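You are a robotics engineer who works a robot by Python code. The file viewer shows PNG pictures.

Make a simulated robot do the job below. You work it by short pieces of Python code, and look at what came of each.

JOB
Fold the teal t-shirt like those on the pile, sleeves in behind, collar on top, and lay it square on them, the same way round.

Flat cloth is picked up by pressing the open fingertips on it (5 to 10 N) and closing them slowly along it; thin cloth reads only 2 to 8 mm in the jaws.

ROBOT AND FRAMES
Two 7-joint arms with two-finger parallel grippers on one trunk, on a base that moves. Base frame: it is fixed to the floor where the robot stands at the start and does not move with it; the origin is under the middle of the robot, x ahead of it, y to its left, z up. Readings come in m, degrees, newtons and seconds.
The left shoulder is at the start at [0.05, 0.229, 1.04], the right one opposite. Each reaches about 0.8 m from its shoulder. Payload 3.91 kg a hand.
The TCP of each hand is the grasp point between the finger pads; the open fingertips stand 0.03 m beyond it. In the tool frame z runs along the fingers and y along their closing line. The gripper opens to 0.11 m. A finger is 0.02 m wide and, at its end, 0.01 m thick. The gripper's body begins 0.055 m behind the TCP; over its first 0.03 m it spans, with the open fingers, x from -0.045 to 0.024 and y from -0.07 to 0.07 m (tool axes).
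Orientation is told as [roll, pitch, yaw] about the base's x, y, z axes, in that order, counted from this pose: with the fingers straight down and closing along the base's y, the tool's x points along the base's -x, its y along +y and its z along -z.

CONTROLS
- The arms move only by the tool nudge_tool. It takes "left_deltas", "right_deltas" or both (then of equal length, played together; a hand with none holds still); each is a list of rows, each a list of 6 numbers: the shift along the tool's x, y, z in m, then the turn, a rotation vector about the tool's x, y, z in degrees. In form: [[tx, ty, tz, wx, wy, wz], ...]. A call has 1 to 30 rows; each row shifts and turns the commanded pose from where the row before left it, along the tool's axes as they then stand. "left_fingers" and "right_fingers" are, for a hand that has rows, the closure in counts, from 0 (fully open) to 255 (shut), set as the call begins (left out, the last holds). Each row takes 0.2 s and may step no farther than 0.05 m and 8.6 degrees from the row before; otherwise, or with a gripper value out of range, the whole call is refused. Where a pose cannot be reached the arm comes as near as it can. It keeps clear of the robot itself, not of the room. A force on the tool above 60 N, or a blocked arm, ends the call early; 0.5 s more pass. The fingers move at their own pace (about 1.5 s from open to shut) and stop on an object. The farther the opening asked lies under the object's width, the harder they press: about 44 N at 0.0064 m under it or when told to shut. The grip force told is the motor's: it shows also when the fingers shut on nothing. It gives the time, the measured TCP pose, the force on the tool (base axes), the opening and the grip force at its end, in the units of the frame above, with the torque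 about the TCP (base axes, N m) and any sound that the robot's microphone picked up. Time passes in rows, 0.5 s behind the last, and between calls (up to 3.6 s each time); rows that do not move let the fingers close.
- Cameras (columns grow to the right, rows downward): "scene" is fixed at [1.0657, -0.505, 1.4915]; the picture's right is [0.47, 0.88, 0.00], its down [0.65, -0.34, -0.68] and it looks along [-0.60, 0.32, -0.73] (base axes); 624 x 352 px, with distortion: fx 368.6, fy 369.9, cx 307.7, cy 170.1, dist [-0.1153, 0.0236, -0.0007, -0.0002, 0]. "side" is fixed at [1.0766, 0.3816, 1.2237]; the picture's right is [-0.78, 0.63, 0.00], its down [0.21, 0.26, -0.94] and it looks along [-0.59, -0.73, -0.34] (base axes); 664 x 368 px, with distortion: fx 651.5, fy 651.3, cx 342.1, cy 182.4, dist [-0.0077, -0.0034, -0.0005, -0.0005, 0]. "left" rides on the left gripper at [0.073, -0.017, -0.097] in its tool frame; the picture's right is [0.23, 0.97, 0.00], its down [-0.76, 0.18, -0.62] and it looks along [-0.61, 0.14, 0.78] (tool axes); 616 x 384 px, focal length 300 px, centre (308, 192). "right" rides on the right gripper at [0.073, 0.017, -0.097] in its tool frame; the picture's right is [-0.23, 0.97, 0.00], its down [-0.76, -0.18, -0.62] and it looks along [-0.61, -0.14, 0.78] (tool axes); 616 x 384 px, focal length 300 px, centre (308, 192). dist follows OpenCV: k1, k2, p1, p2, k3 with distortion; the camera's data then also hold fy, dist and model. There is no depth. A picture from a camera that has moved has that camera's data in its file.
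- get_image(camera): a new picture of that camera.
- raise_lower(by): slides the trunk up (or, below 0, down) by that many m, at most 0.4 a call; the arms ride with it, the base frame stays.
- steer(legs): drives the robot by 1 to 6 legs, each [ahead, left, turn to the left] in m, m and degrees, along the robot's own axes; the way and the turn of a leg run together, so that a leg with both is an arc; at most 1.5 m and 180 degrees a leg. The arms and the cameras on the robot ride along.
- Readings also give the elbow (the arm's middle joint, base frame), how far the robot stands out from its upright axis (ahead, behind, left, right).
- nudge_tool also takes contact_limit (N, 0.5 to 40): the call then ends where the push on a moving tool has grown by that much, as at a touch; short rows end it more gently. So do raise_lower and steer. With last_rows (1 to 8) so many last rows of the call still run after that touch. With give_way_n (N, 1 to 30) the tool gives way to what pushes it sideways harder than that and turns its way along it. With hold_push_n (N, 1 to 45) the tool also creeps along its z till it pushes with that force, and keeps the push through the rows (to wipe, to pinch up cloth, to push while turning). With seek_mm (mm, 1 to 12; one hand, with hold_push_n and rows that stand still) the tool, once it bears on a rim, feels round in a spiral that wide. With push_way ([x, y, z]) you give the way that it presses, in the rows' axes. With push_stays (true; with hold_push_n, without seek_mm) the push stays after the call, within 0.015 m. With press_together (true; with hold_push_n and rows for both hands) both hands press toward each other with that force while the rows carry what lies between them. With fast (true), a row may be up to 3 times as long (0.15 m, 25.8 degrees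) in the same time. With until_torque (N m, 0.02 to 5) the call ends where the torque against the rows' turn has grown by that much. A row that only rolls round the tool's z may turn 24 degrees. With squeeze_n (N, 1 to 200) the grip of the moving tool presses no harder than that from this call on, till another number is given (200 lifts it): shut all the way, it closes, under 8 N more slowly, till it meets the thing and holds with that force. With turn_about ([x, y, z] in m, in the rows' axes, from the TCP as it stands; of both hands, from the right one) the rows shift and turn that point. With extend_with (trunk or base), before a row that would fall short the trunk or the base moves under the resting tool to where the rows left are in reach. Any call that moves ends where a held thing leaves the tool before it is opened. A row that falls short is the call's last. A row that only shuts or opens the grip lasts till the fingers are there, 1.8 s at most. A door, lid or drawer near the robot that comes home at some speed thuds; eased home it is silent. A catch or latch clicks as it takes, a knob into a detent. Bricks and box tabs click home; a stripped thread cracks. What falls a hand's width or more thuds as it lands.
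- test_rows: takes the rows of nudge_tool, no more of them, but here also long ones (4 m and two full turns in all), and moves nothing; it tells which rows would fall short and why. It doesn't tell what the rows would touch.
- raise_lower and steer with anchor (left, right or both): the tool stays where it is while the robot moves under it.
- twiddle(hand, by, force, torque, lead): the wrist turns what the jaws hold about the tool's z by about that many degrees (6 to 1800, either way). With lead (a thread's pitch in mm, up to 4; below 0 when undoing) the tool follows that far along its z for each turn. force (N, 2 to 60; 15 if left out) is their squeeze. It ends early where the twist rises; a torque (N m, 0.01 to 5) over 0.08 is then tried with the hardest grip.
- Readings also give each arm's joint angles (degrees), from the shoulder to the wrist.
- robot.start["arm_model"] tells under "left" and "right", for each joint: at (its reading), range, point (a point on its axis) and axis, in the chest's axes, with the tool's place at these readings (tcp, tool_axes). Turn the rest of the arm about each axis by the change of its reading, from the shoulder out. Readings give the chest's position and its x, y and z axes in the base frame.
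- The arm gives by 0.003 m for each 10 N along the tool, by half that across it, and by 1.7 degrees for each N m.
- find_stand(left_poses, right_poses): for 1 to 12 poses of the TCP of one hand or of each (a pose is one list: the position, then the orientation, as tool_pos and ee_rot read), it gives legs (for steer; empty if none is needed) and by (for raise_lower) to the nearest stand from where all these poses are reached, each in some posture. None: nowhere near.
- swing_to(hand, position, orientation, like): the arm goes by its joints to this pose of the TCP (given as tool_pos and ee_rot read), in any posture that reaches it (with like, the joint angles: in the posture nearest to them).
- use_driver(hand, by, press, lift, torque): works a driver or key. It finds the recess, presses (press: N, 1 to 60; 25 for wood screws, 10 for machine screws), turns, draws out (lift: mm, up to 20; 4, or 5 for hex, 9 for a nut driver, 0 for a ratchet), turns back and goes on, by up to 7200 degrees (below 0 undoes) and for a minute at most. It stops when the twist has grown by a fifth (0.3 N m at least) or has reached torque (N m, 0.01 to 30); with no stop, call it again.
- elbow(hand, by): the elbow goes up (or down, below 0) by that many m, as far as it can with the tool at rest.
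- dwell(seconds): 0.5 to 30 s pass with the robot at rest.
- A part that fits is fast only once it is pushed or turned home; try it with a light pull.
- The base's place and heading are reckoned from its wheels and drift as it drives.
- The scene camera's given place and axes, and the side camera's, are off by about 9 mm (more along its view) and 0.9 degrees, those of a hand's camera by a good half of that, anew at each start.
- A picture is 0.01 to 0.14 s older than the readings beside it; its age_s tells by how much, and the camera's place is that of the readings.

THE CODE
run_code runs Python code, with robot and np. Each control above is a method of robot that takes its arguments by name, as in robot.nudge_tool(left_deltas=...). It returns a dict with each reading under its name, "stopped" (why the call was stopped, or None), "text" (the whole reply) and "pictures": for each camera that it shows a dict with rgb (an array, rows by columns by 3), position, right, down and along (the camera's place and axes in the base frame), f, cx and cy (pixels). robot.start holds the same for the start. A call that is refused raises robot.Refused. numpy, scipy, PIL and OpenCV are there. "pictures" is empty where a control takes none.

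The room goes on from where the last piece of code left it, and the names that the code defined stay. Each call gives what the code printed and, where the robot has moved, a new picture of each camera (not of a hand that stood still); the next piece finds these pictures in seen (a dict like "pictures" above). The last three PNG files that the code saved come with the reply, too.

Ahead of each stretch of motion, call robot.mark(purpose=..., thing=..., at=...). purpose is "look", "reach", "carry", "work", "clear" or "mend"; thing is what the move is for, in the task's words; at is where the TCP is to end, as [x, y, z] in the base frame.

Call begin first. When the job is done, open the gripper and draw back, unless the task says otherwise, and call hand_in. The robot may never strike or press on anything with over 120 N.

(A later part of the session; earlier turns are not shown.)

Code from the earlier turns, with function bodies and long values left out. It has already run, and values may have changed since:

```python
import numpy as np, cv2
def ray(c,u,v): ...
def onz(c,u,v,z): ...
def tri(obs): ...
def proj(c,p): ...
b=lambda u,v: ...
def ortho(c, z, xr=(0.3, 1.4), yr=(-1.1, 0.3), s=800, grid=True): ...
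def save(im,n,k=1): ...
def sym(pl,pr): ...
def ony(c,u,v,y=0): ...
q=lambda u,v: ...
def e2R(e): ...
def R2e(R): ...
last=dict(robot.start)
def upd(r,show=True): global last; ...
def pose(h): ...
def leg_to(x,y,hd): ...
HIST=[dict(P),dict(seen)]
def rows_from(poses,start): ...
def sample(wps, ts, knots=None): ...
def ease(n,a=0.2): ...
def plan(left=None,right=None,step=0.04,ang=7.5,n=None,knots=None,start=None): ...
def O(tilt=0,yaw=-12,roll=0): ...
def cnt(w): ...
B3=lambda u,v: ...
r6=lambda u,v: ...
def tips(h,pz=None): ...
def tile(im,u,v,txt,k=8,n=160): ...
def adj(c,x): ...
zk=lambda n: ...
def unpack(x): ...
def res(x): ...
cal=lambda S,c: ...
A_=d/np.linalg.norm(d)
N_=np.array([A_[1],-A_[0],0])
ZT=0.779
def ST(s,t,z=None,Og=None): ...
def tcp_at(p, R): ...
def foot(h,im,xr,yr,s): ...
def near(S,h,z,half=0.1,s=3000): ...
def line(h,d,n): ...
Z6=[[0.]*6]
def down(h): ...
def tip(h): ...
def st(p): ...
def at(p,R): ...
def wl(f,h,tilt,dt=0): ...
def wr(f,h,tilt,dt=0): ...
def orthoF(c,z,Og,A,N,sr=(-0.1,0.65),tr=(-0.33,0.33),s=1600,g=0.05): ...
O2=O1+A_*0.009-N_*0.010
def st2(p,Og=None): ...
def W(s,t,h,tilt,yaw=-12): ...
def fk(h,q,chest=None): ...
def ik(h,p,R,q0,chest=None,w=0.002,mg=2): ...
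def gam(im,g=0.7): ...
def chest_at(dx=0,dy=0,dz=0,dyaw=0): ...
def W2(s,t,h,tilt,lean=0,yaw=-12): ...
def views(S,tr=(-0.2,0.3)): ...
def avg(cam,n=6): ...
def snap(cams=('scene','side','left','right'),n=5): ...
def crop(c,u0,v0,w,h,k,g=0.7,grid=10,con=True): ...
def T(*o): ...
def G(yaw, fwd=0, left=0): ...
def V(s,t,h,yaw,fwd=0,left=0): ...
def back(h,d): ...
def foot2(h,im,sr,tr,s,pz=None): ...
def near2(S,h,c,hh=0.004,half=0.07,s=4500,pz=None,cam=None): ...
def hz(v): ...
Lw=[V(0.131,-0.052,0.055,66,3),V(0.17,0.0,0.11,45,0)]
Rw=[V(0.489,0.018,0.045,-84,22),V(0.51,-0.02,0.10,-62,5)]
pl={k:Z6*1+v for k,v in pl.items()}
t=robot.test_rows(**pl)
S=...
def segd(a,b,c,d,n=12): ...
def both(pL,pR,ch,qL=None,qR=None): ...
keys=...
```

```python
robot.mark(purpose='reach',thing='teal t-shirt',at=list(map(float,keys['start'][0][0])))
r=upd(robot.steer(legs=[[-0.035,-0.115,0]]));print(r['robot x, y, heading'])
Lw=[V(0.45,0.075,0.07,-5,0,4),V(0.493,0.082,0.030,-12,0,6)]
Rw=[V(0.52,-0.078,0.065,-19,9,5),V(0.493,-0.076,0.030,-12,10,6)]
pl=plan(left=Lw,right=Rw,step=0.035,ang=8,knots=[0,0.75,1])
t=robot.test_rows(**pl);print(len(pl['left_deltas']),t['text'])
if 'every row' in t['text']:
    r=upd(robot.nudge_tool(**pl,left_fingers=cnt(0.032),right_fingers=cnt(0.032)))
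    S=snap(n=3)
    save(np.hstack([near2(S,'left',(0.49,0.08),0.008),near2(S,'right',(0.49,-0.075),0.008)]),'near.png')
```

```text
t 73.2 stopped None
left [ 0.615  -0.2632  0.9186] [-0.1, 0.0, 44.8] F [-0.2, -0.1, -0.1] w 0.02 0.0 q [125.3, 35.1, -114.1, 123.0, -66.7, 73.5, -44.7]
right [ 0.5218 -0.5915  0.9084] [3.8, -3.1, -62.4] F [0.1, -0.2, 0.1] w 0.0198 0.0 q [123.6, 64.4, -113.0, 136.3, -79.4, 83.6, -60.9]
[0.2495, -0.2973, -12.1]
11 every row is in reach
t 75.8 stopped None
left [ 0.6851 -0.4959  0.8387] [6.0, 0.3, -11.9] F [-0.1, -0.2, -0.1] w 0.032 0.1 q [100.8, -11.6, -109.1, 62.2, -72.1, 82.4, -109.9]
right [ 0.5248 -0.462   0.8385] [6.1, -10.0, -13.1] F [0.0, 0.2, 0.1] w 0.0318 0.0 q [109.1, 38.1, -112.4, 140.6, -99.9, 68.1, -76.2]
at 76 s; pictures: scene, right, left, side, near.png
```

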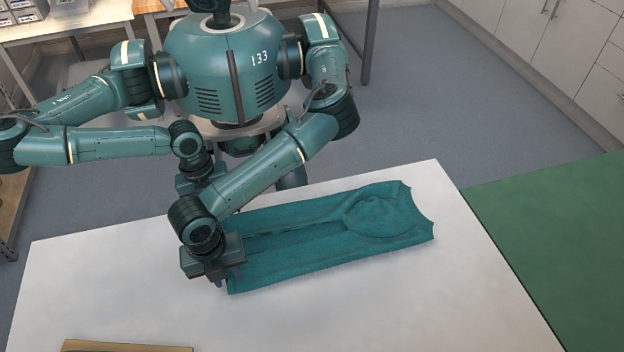

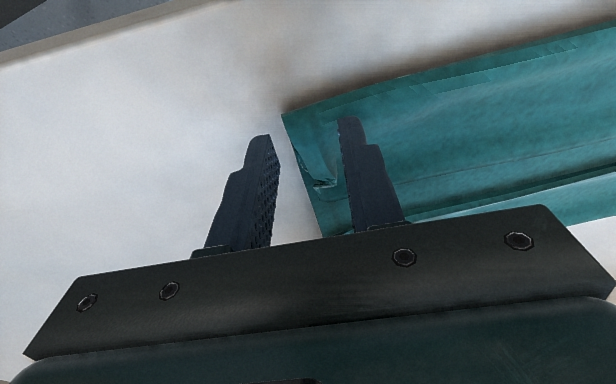

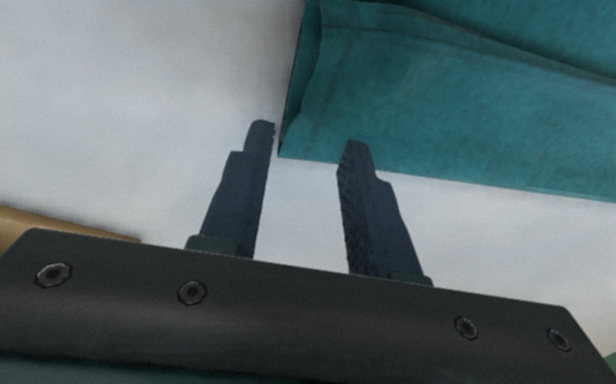

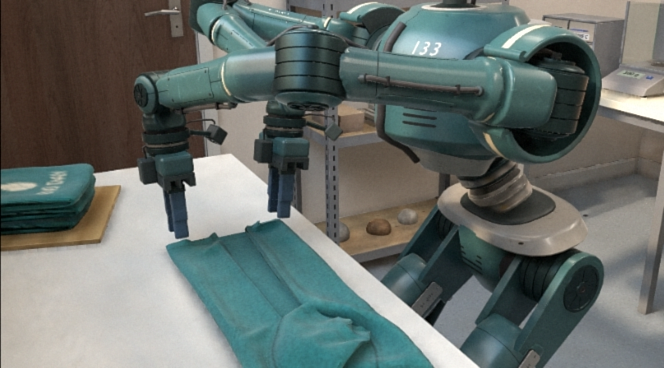

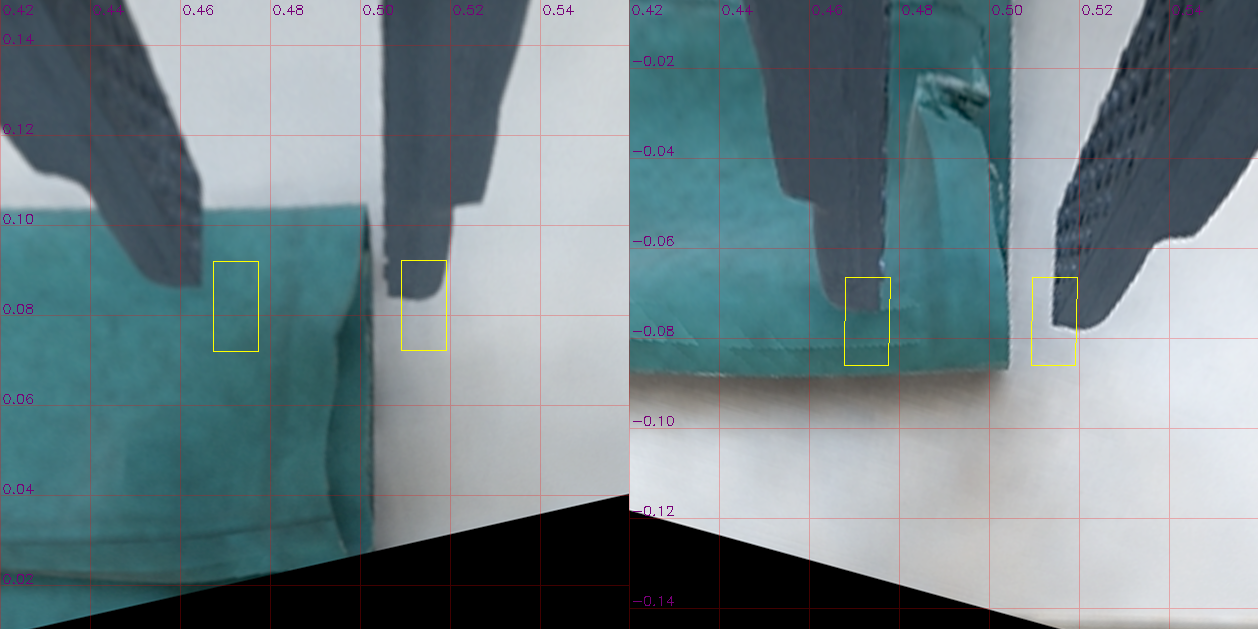

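```python
HIST.append(S)
Lw=[V(0.490,0.084,0.012,-12,0,6)]
Rw=[V(0.491,-0.072,0.016,-12,10,6)]
robot.mark(purpose='reach',thing='teal t-shirt',at=list(map(float,Lw[-1][0])))
pl=plan(left=Lw,right=Rw,n=2)
r=upd(robot.nudge_tool(**pl),False)
r=upd(robot.nudge_tool(left_deltas=line('left',[0,0,-0.004],1)+Z6*4,right_deltas=line('right',[0,0,-0.004],1)+Z6*4,hold_push_n=7))
S=snap(n=3)
save(np.hstack([crop(S['right'],220,60,180,150,4,grid=20,con=False),crop(S['left'],220,60,180,150,4,grid=20,con=False)]),'b.png')
print(st2(tip('left')),st2(tip('right')),r['left_wrist_torque'],r['right_wrist_torque'])
```

```text
t 77.8 stopped None
left [ 0.6872 -0.4932  0.8119] [5.4, -0.3, -11.9] F [-0.7, -0.4, 8.3] w 0.032 0.1 q [98.2, -11.1, -110.8, 62.9, -74.1, 79.3, -109.3]
right [ 0.5305 -0.4596  0.8149] [5.9, -10.2, -13.1] F [-0.2, -0.5, 8.3] w 0.0318 0.0 q [106.4, 36.1, -115.6, 138.7, -105.1, 66.3, -74.7]
[0.4905 0.0838 0.003 ] [ 0.4903 -0.0713  0.0065] [-0.04, 0.07, -0.02] [-0.23, 0.05, -0.01]
at 78 s; pictures: scene, right, left, side, b.png
```

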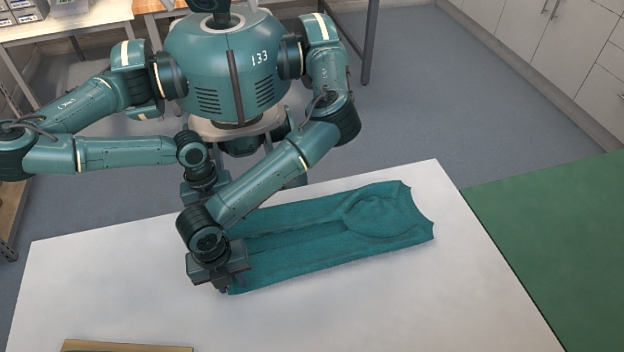

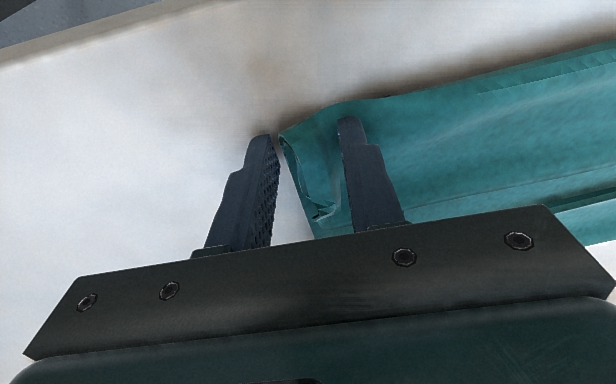

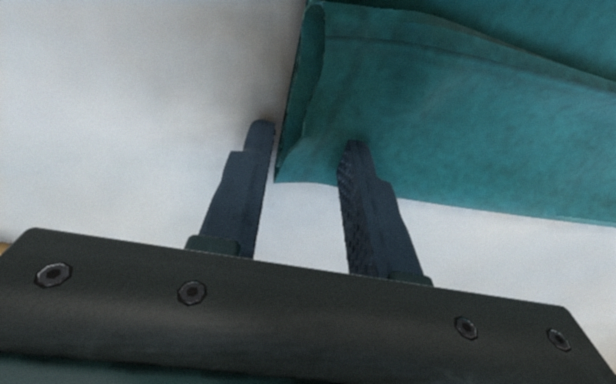

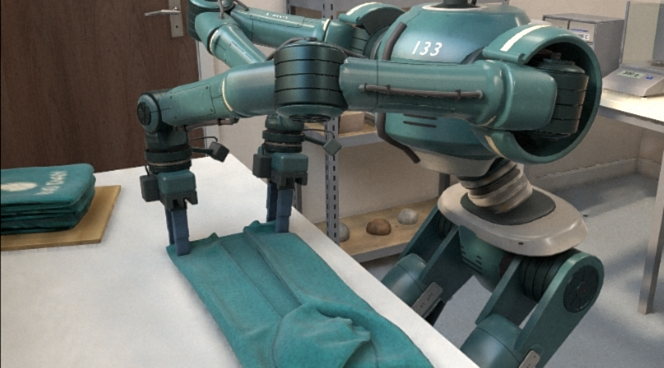

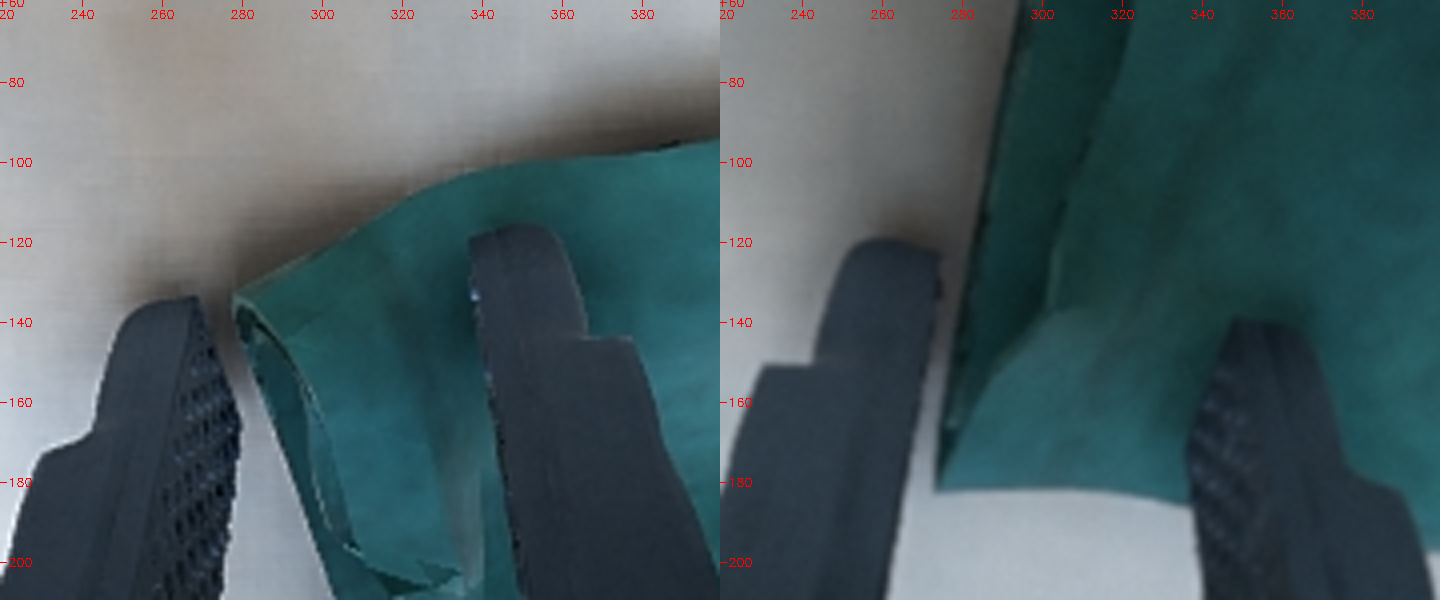

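```python
HIST.append(S)
robot.mark(purpose='reach',thing='teal t-shirt',at=list(map(float,pose('left')[0]+A_*0.012)))
r=upd(robot.nudge_tool(left_deltas=line('left',A_*0.012+[0,0,-0.0008],2)+Z6*3,right_deltas=line('right',A_*0.012+[0,0,-0.0008],2)+Z6*3,left_fingers=255,right_fingers=255,hold_push_n=7))
S=snap(n=3)
save(np.hstack([crop(S['right'],220,60,180,150,4,grid=20,con=False),crop(S['left'],220,20,180,150,4,grid=20,con=False)]),'b.png')
print(st2(tip('left')),st2(tip('right')))
```

```text
t 79.1 stopped None
left [ 0.6895 -0.4815  0.8123] [5.8, -0.3, -11.8] F [-0.9, -0.1, 6.5] w 0.0047 14.1 q [98.8, -9.1, -111.0, 65.6, -74.4, 79.2, -108.8]
right [ 0.5334 -0.4478  0.8142] [6.1, -9.9, -13.0] F [-0.8, -0.9, 6.6] w 0.0027 44.1 q [105.6, 33.4, -114.5, 137.4, -104.6, 66.4, -73.5]
[0.4784 0.0836 0.0035] [ 0.478  -0.0711  0.0058]
at 79 s; pictures: scene, right, left, side, b.png
```

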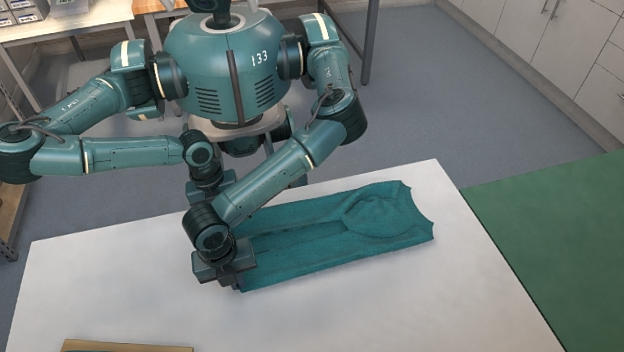

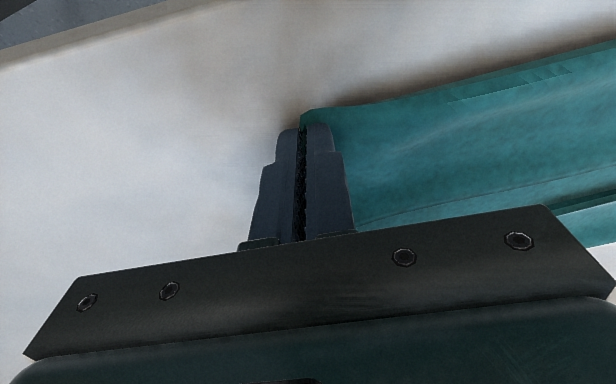

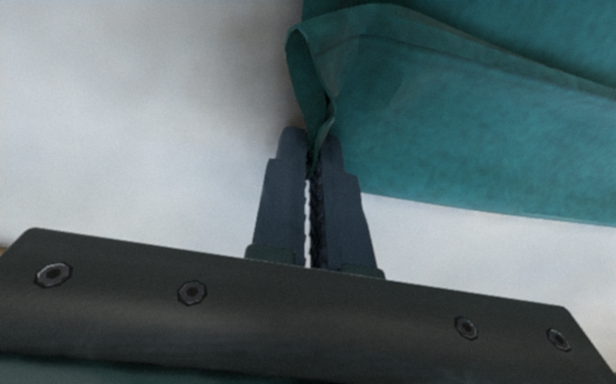

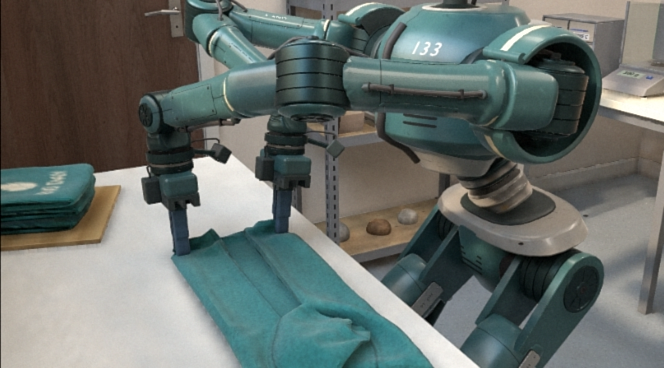

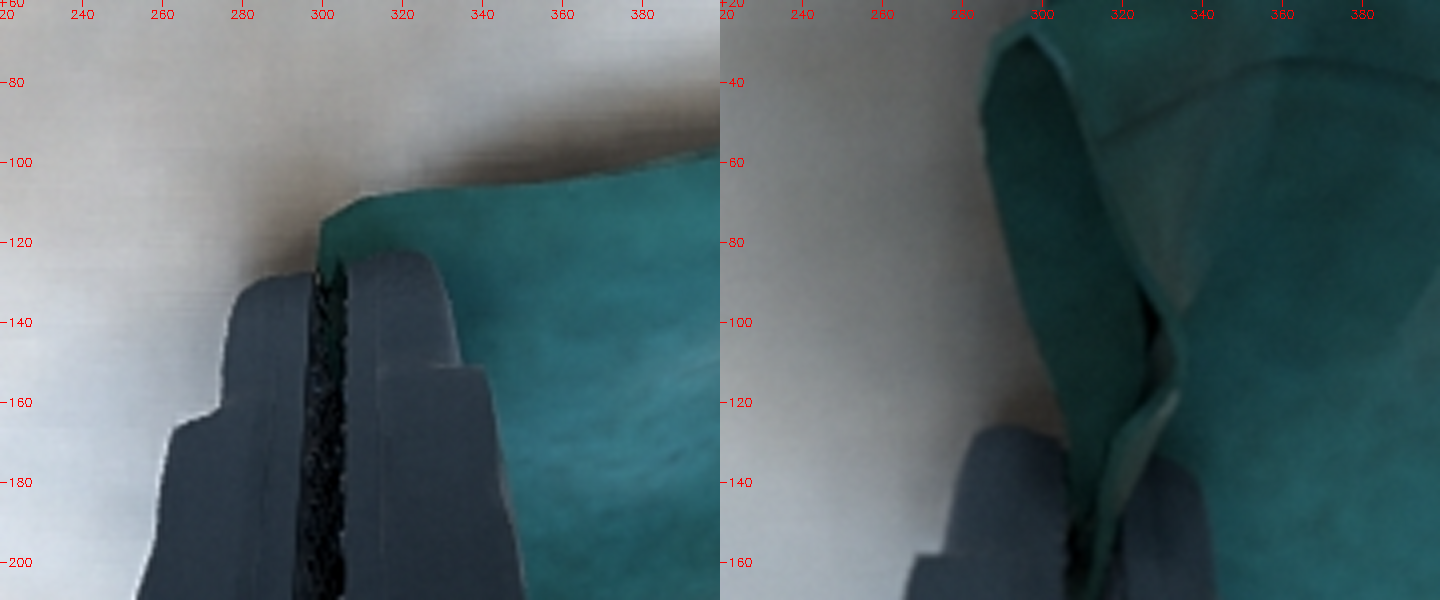

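```python
HIST.append(S)
def pair(s,h,lean,ds=0): return V(s,0.084,h,-12,0,lean),V(s+ds,-0.0725,h+0.003,-12,10,lean)
ws=[pair(0.464,0.05,6),pair(0.39,0.152,2),pair(0.29,0.198,-6)]
pl=plan(left=[w[0] for w in ws],right=[w[1] for w in ws],step=0.03)
t=robot.test_rows(**pl);print(len(pl['left_deltas']),t['text'])
if 'every row' in t['text']:
    robot.mark(purpose='work',thing='teal t-shirt',at=list(map(float,ws[-1][0][0])))
    r=upd(robot.nudge_tool(**pl))
```

```text
13 every row is in reach
t 82.1 stopped None
left [ 0.7316 -0.2918  1.0042] [-5.5, 0.0, -12.3] F [-0.1, -0.1, -0.2] w 0.0045 13.7 q [116.2, 31.2, -98.4, 91.0, -64.7, 90.4, -121.1]
right [ 0.5727 -0.257   1.0067] [-6.1, -9.8, -10.9] F [0.1, 0.2, -0.3] w 0.0027 43.4 q [125.6, -7.4, -90.8, 93.2, -63.8, 90.6, -82.0]
at 82 s; pictures: scene, right, left, side
```

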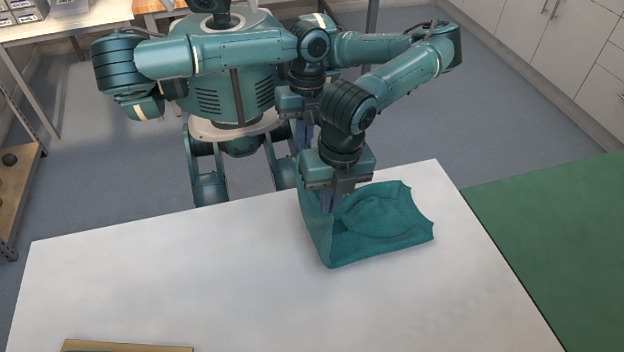

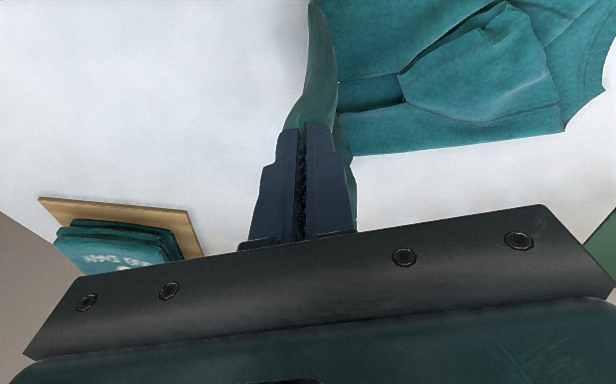

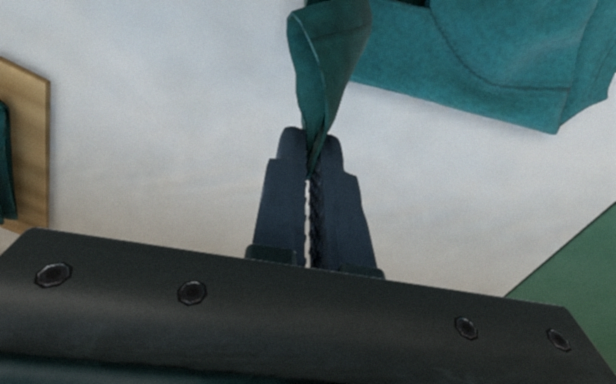

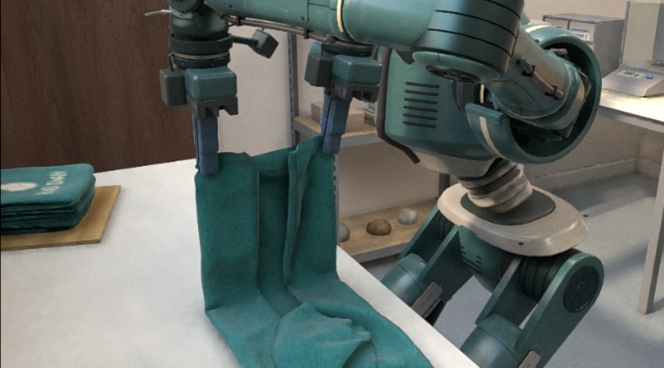

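```python
HIST.append(dict(seen))
robot.mark(purpose='work',thing='teal t-shirt',at=list(map(float,pose('left')[0])))
r=upd(robot.steer(legs=[[0.0,0.245,0]],anchor='both'));print(r['robot x, y, heading'])
S=snap(n=3)
save(orthoF(cal(S,'scene'),ZT+0.007,O2,A_,N_,tr=(-0.2,0.2)),'o.png')
save(np.vstack([orthoF(cal(S,h),ZT+0.007,O2,A_,N_,tr=(-0.13,0.17)) for h in('left','right')]),'o2.png')
```

```text
t 87.6 stopped None
left [ 0.7295 -0.289   1.0037] [-6.0, -0.2, -12.4] F [0.0, 0.2, -0.3] w 0.0045 13.5 q [113.7, -11.7, -96.5, 53.5, -62.2, 89.5, -115.2]
right [ 0.5706 -0.2549  1.0066] [-6.1, -9.7, -10.9] F [0.4, 0.2, -0.2] w 0.0027 44.1 q [125.3, 40.8, -90.9, 130.3, -65.1, 95.5, -91.8]
[0.2989, -0.0559, -12.2]
at 88 s; pictures: scene, side, o.png, o2.png
```

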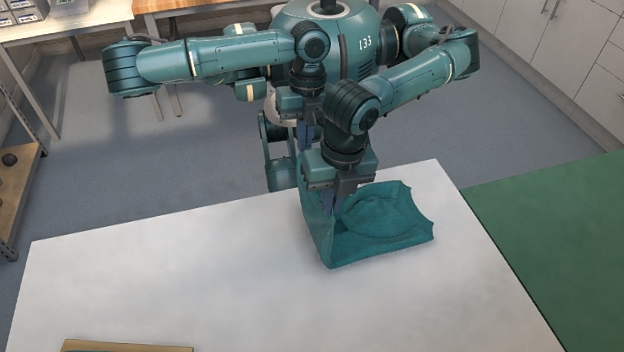

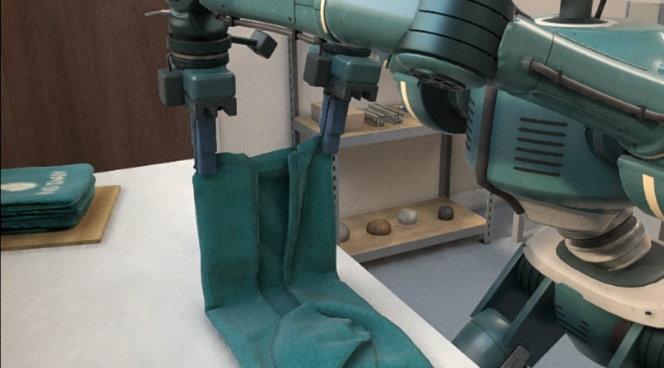

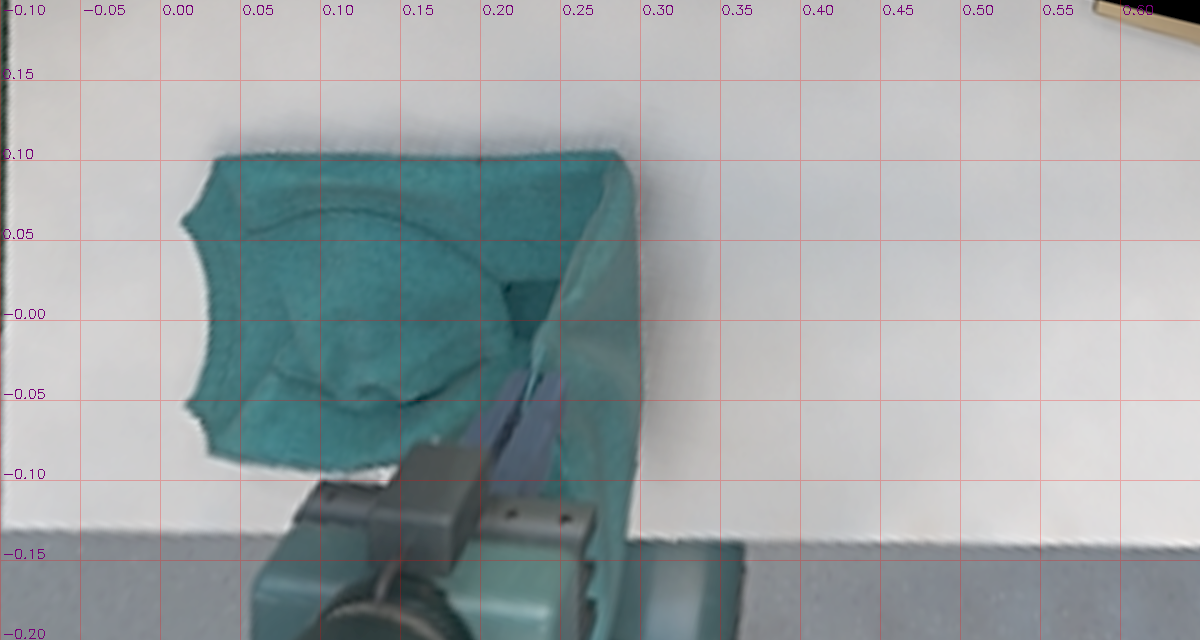

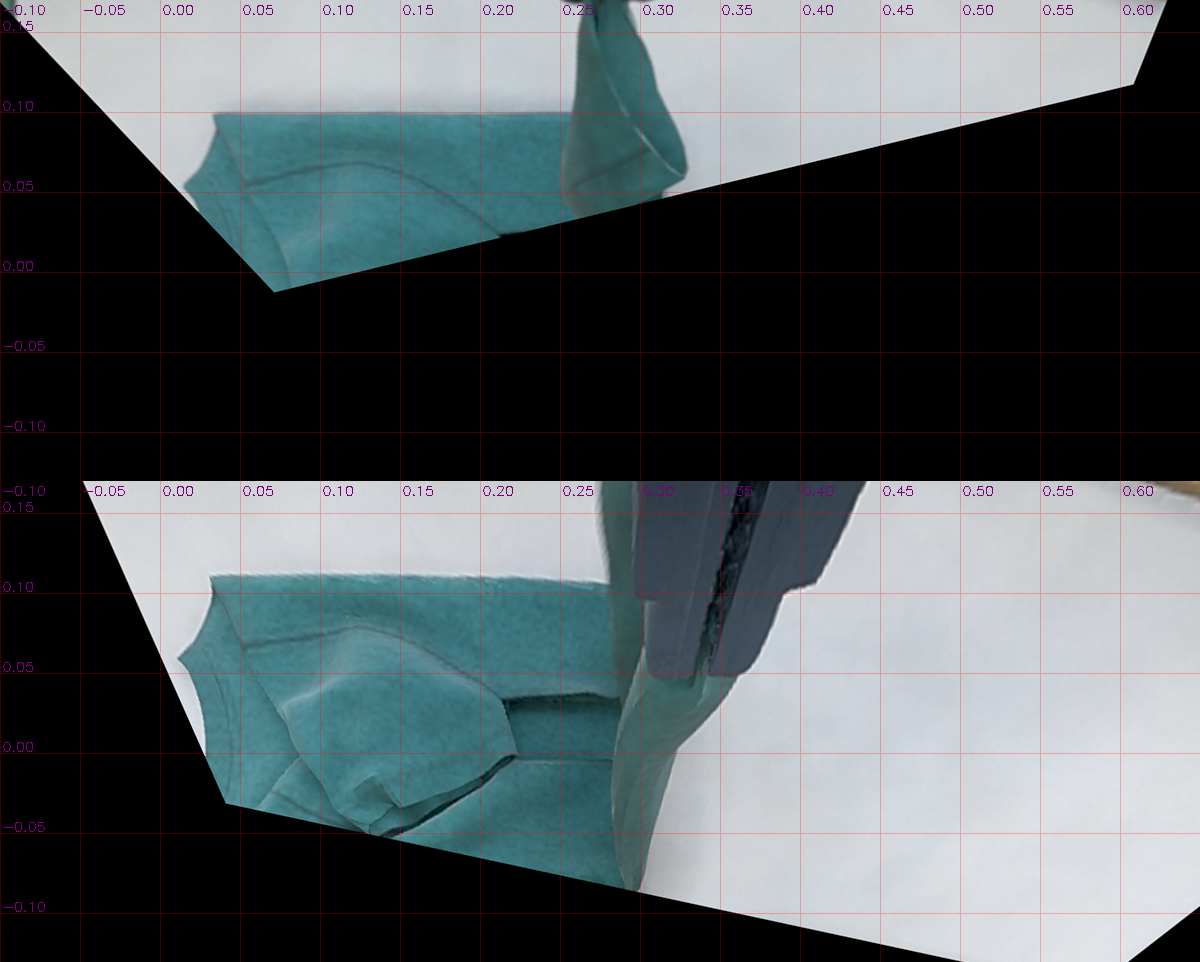

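```python
HIST.append(S)
ws=[pair(0.235,0.178,-11),pair(0.155,0.113,-19),pair(0.082,0.042,-26)]
pl=plan(left=[w[0] for w in ws],right=[w[1] for w in ws],step=0.026)
t=robot.test_rows(**pl);print(len(pl['left_deltas']),t['text'])
if 'every row' in t['text']:
    robot.mark(purpose='work',thing='teal t-shirt',at=list(map(float,ws[-1][0][0])))
    r=upd(robot.nudge_tool(**pl))
    S=snap(n=3)
    save(orthoF(cal(S,'scene'),ZT+0.012,O2,A_,N_,tr=(-0.2,0.2),sr=(-0.1,0.4),s=2000),'o.png')
    save(np.hstack([orthoF(cal(S,h),ZT+0.012,O2,A_,N_,tr=(-0.15,0.15),sr=(-0.05,0.33),s=2000) for h in('left','right')]),'o2.png')
```

```text
13 every row is in reach
t 91.2 stopped None
left [ 0.7762 -0.0783  0.8471] [-26.1, 0.3, -12.1] F [0.3, 0.1, -0.2] w 0.0045 13.0 q [95.0, 39.2, -100.6, 99.3, -72.2, 60.2, -125.4]
right [ 0.6181 -0.0448  0.8497] [-26.3, -9.1, -7.3] F [0.6, 0.3, 0.4] w 0.0027 43.8 q [110.2, -18.6, -107.8, 92.6, -74.2, 93.4, -78.0]
at 91 s; pictures: scene, right, left, side, o.png, o2.png
```

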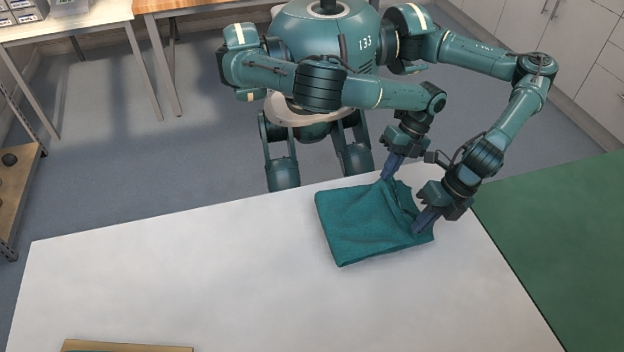

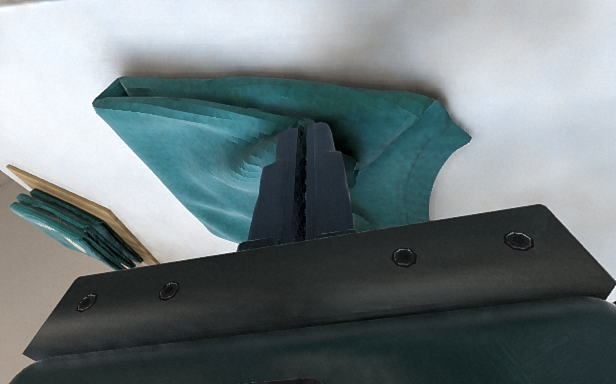

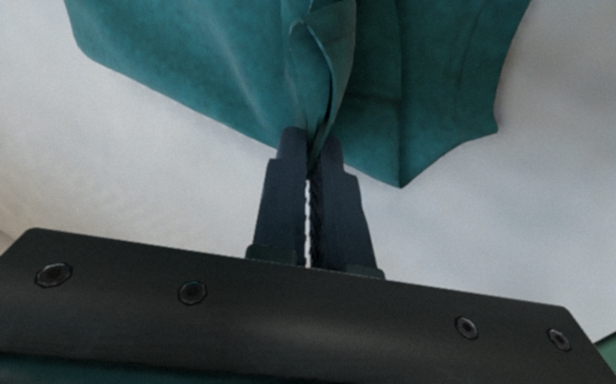

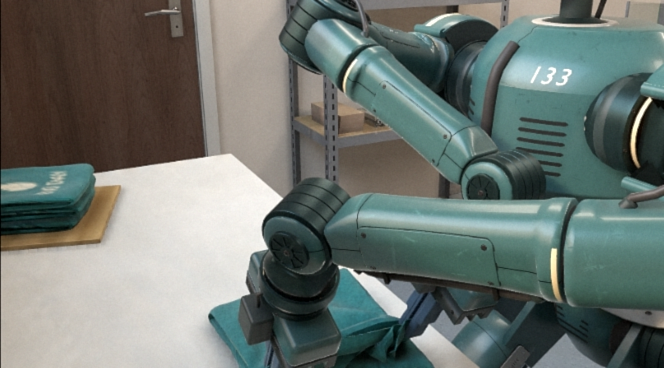

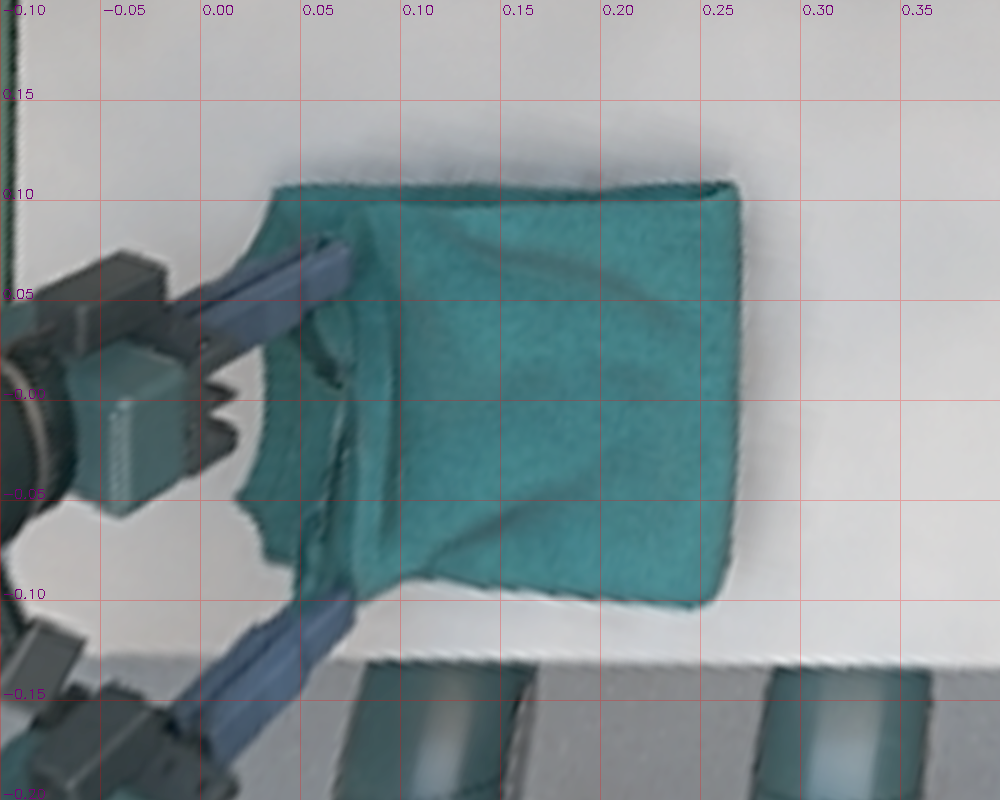

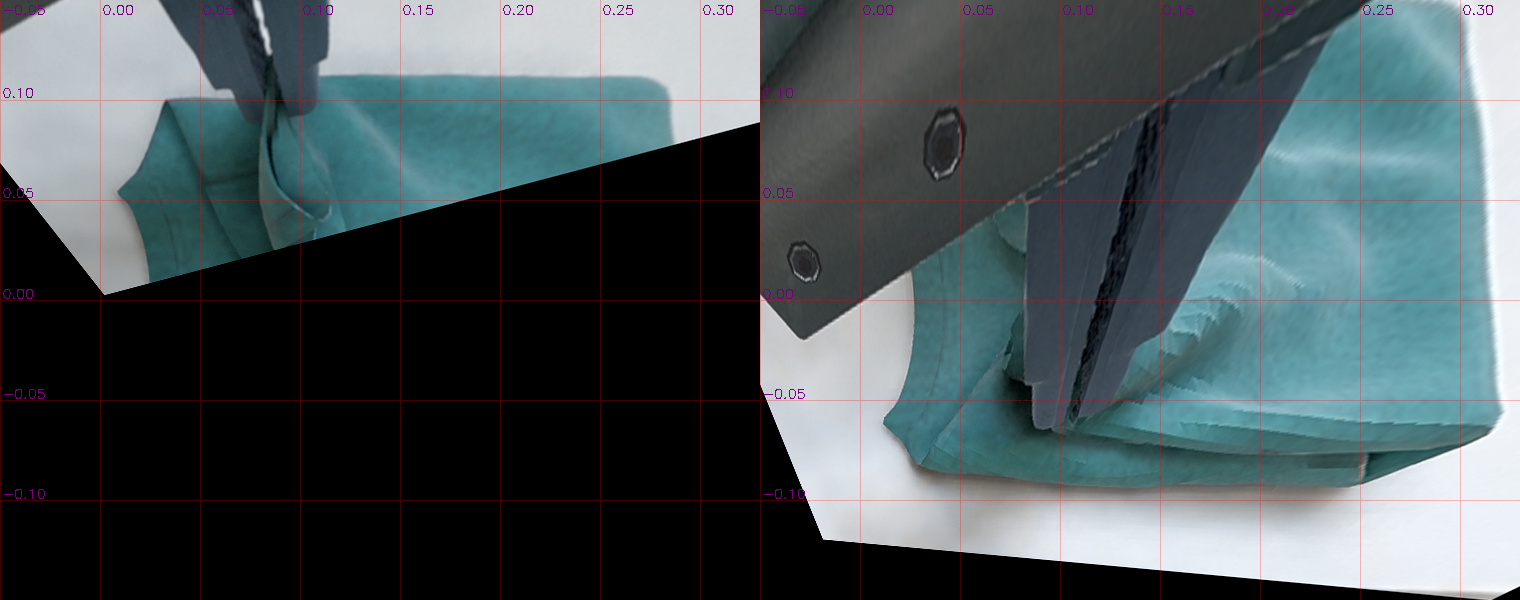

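```python
HIST.append(S)
Lw=[V(0.057,0.082,0.021,-12,0,-26)];Rw=[V(0.057,-0.071,0.024,-15,10,-22)]
pl=plan(left=Lw,right=Rw,n=3)
t=robot.test_rows(**pl);print(t['text'])
if 'every row' in t['text']:
    robot.mark(purpose='work',thing='teal t-shirt',at=list(map(float,Lw[0][0])))
    r=upd(robot.nudge_tool(**pl))
    S=snap(n=3)
    save(orthoF(cal(S,'scene'),ZT+0.012,O2,A_,N_,tr=(-0.2,0.2),sr=(-0.1,0.4),s=2000),'o.png')
    save(crop(S['right'],70,40,420,220,3,grid=20,con=False),'b.png')
```

```text
every row is in reach
t 92.3 stopped None
left [ 0.7798 -0.0534  0.828 ] [-25.9, -0.3, -12.1] F [0.4, 0.0, -0.1] w 0.0045 13.9 q [93.0, 43.1, -101.4, 100.6, -73.8, 59.1, -128.3]
right [ 0.6241 -0.0219  0.8307] [-21.9, -10.0, -11.3] F [0.2, 0.3, 0.3] w 0.0027 43.8 q [107.6, -21.0, -108.7, 88.8, -75.9, 89.8, -74.9]
at 92 s; pictures: scene, right, left, side, o.png, b.png
```

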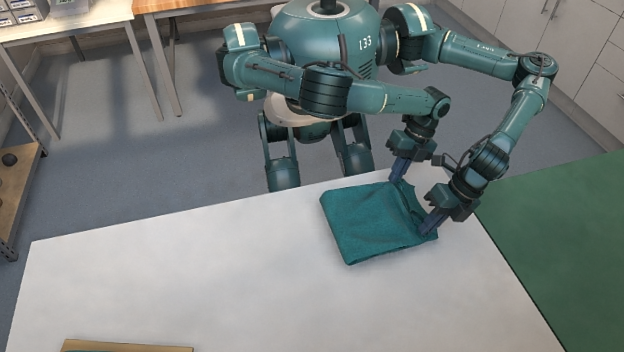

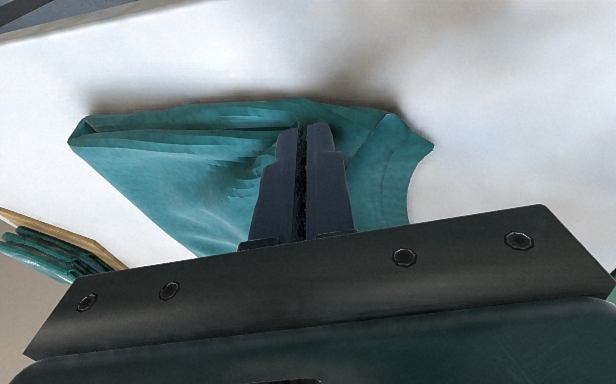

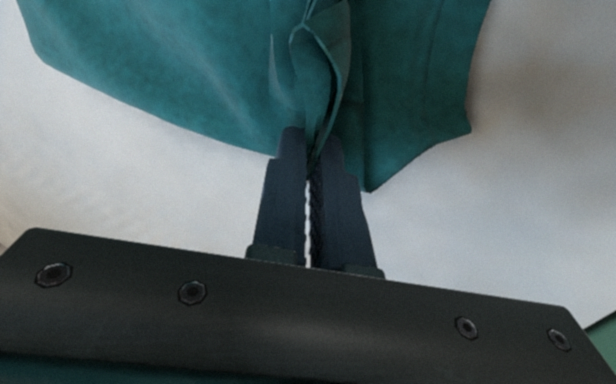

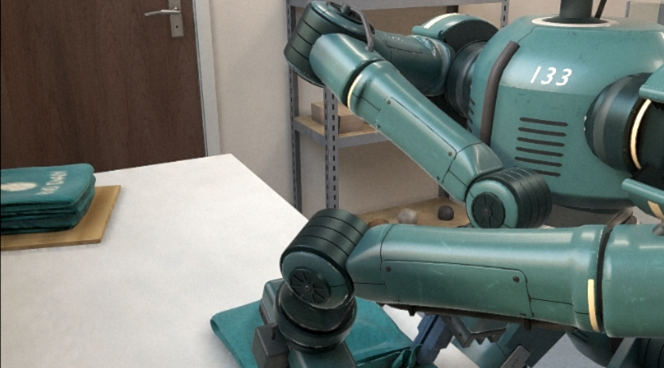

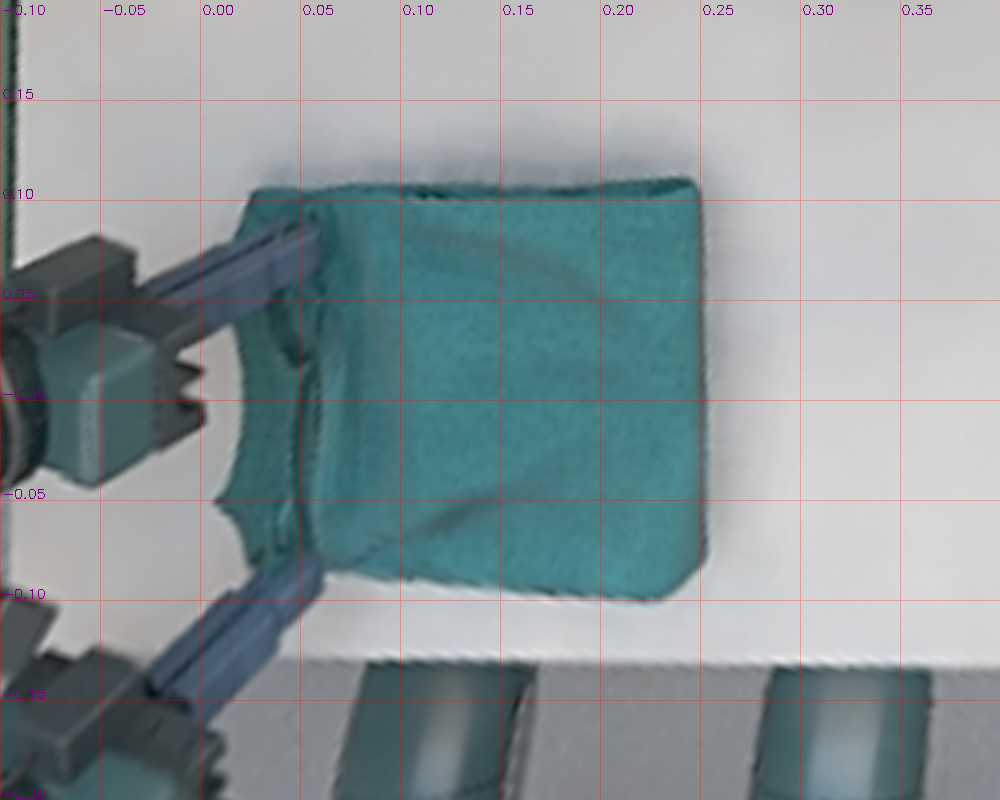

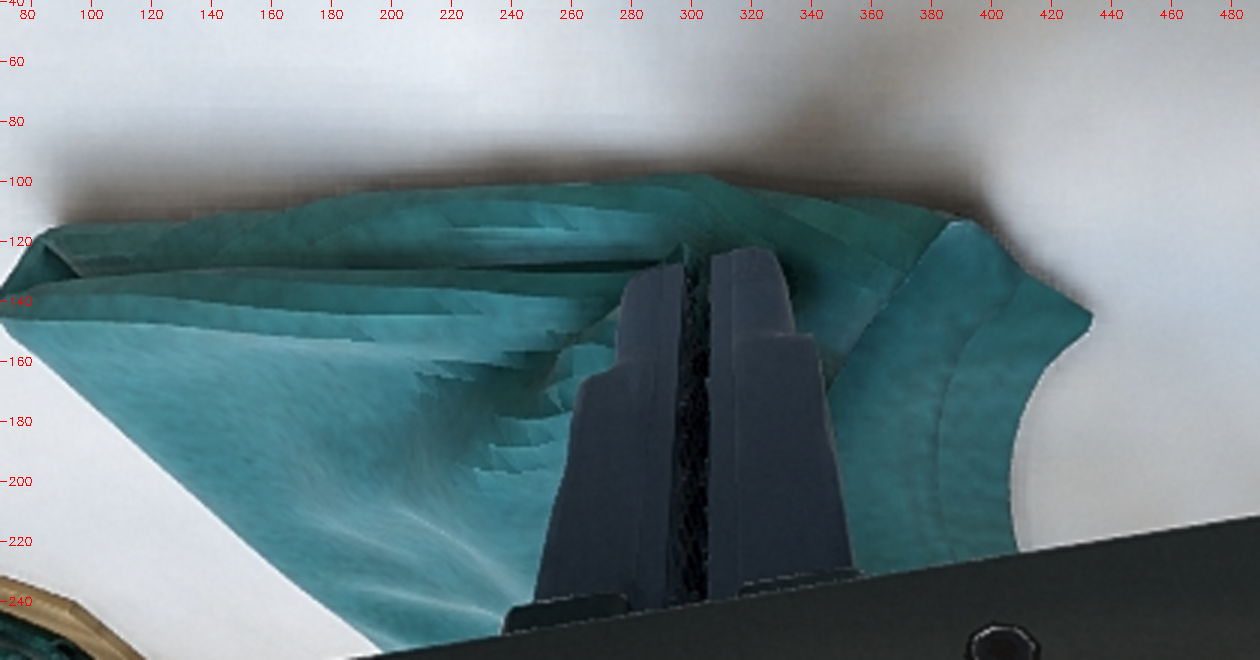

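```python
HIST.append(S)
Lw=[V(0.042,0.082,0.055,-12,0,-22),V(0.10,0.082,0.09,-12,0,-10),V(0.248,0.082,0.06,-12,0,8)]
Rw=[V(0.044,-0.071,0.058,-15,10,-18),V(0.10,-0.071,0.093,-14,10,-8),V(0.248,-0.071,0.063,-12,10,8)]
pl=plan(left=Lw,right=Rw,step=0.035,knots=[0,0.2,0.48,1])
pl={k:Z6*1+v for k,v in pl.items()}
t=robot.test_rows(**pl);print(len(pl['left_deltas']),t['text'])
if 'every row' in t['text']:
    robot.mark(purpose='clear',thing='teal t-shirt',at=list(map(float,Lw[1][0])))
    r=upd(robot.nudge_tool(left_deltas=pl['left_deltas'][:5],right_deltas=pl['right_deltas'][:5],left_fingers=cnt(0.02),right_fingers=cnt(0.02)),False)
    robot.mark(purpose='reach',thing='teal t-shirt',at=list(map(float,Lw[-1][0])))
    r=upd(robot.nudge_tool(left_deltas=pl['left_deltas'][5:],right_deltas=pl['right_deltas'][5:],left_fingers=cnt(0.052),right_fingers=cnt(0.052)))
    S=snap(n=3)
    save(orthoF(cal(S,'scene'),ZT+0.012,O2,A_,N_,tr=(-0.2,0.2),sr=(-0.1,0.4),s=2000),'o.png')
    save(np.hstack([near2(S,'left',(0.25,0.08),0.02),near2(S,'right',(0.25,-0.075),0.02)]),'near.png')
    save(crop(S['side'],170,230,300,138,4,grid=20,con=False),'b.png')
```

```text
12 every row is in reach
t 95.8 stopped None
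left [ 0.737  -0.2572  0.8687] [8.2, 0.0, -11.6] F [-0.5, 0.1, -0.3] w 0.0525 0.0 q [102.7, -13.4, -106.8, 58.5, -71.8, 87.9, -110.9]
right [ 0.5808 -0.2242  0.8717] [8.2, -10.0, -13.5] F [-0.3, 0.5, 0.2] w 0.0517 0.1 q [111.0, 42.3, -106.7, 139.9, -92.9, 69.9, -81.7]
at 96 s; pictures: scene, right, left, side, o.png, near.png, b.png
```

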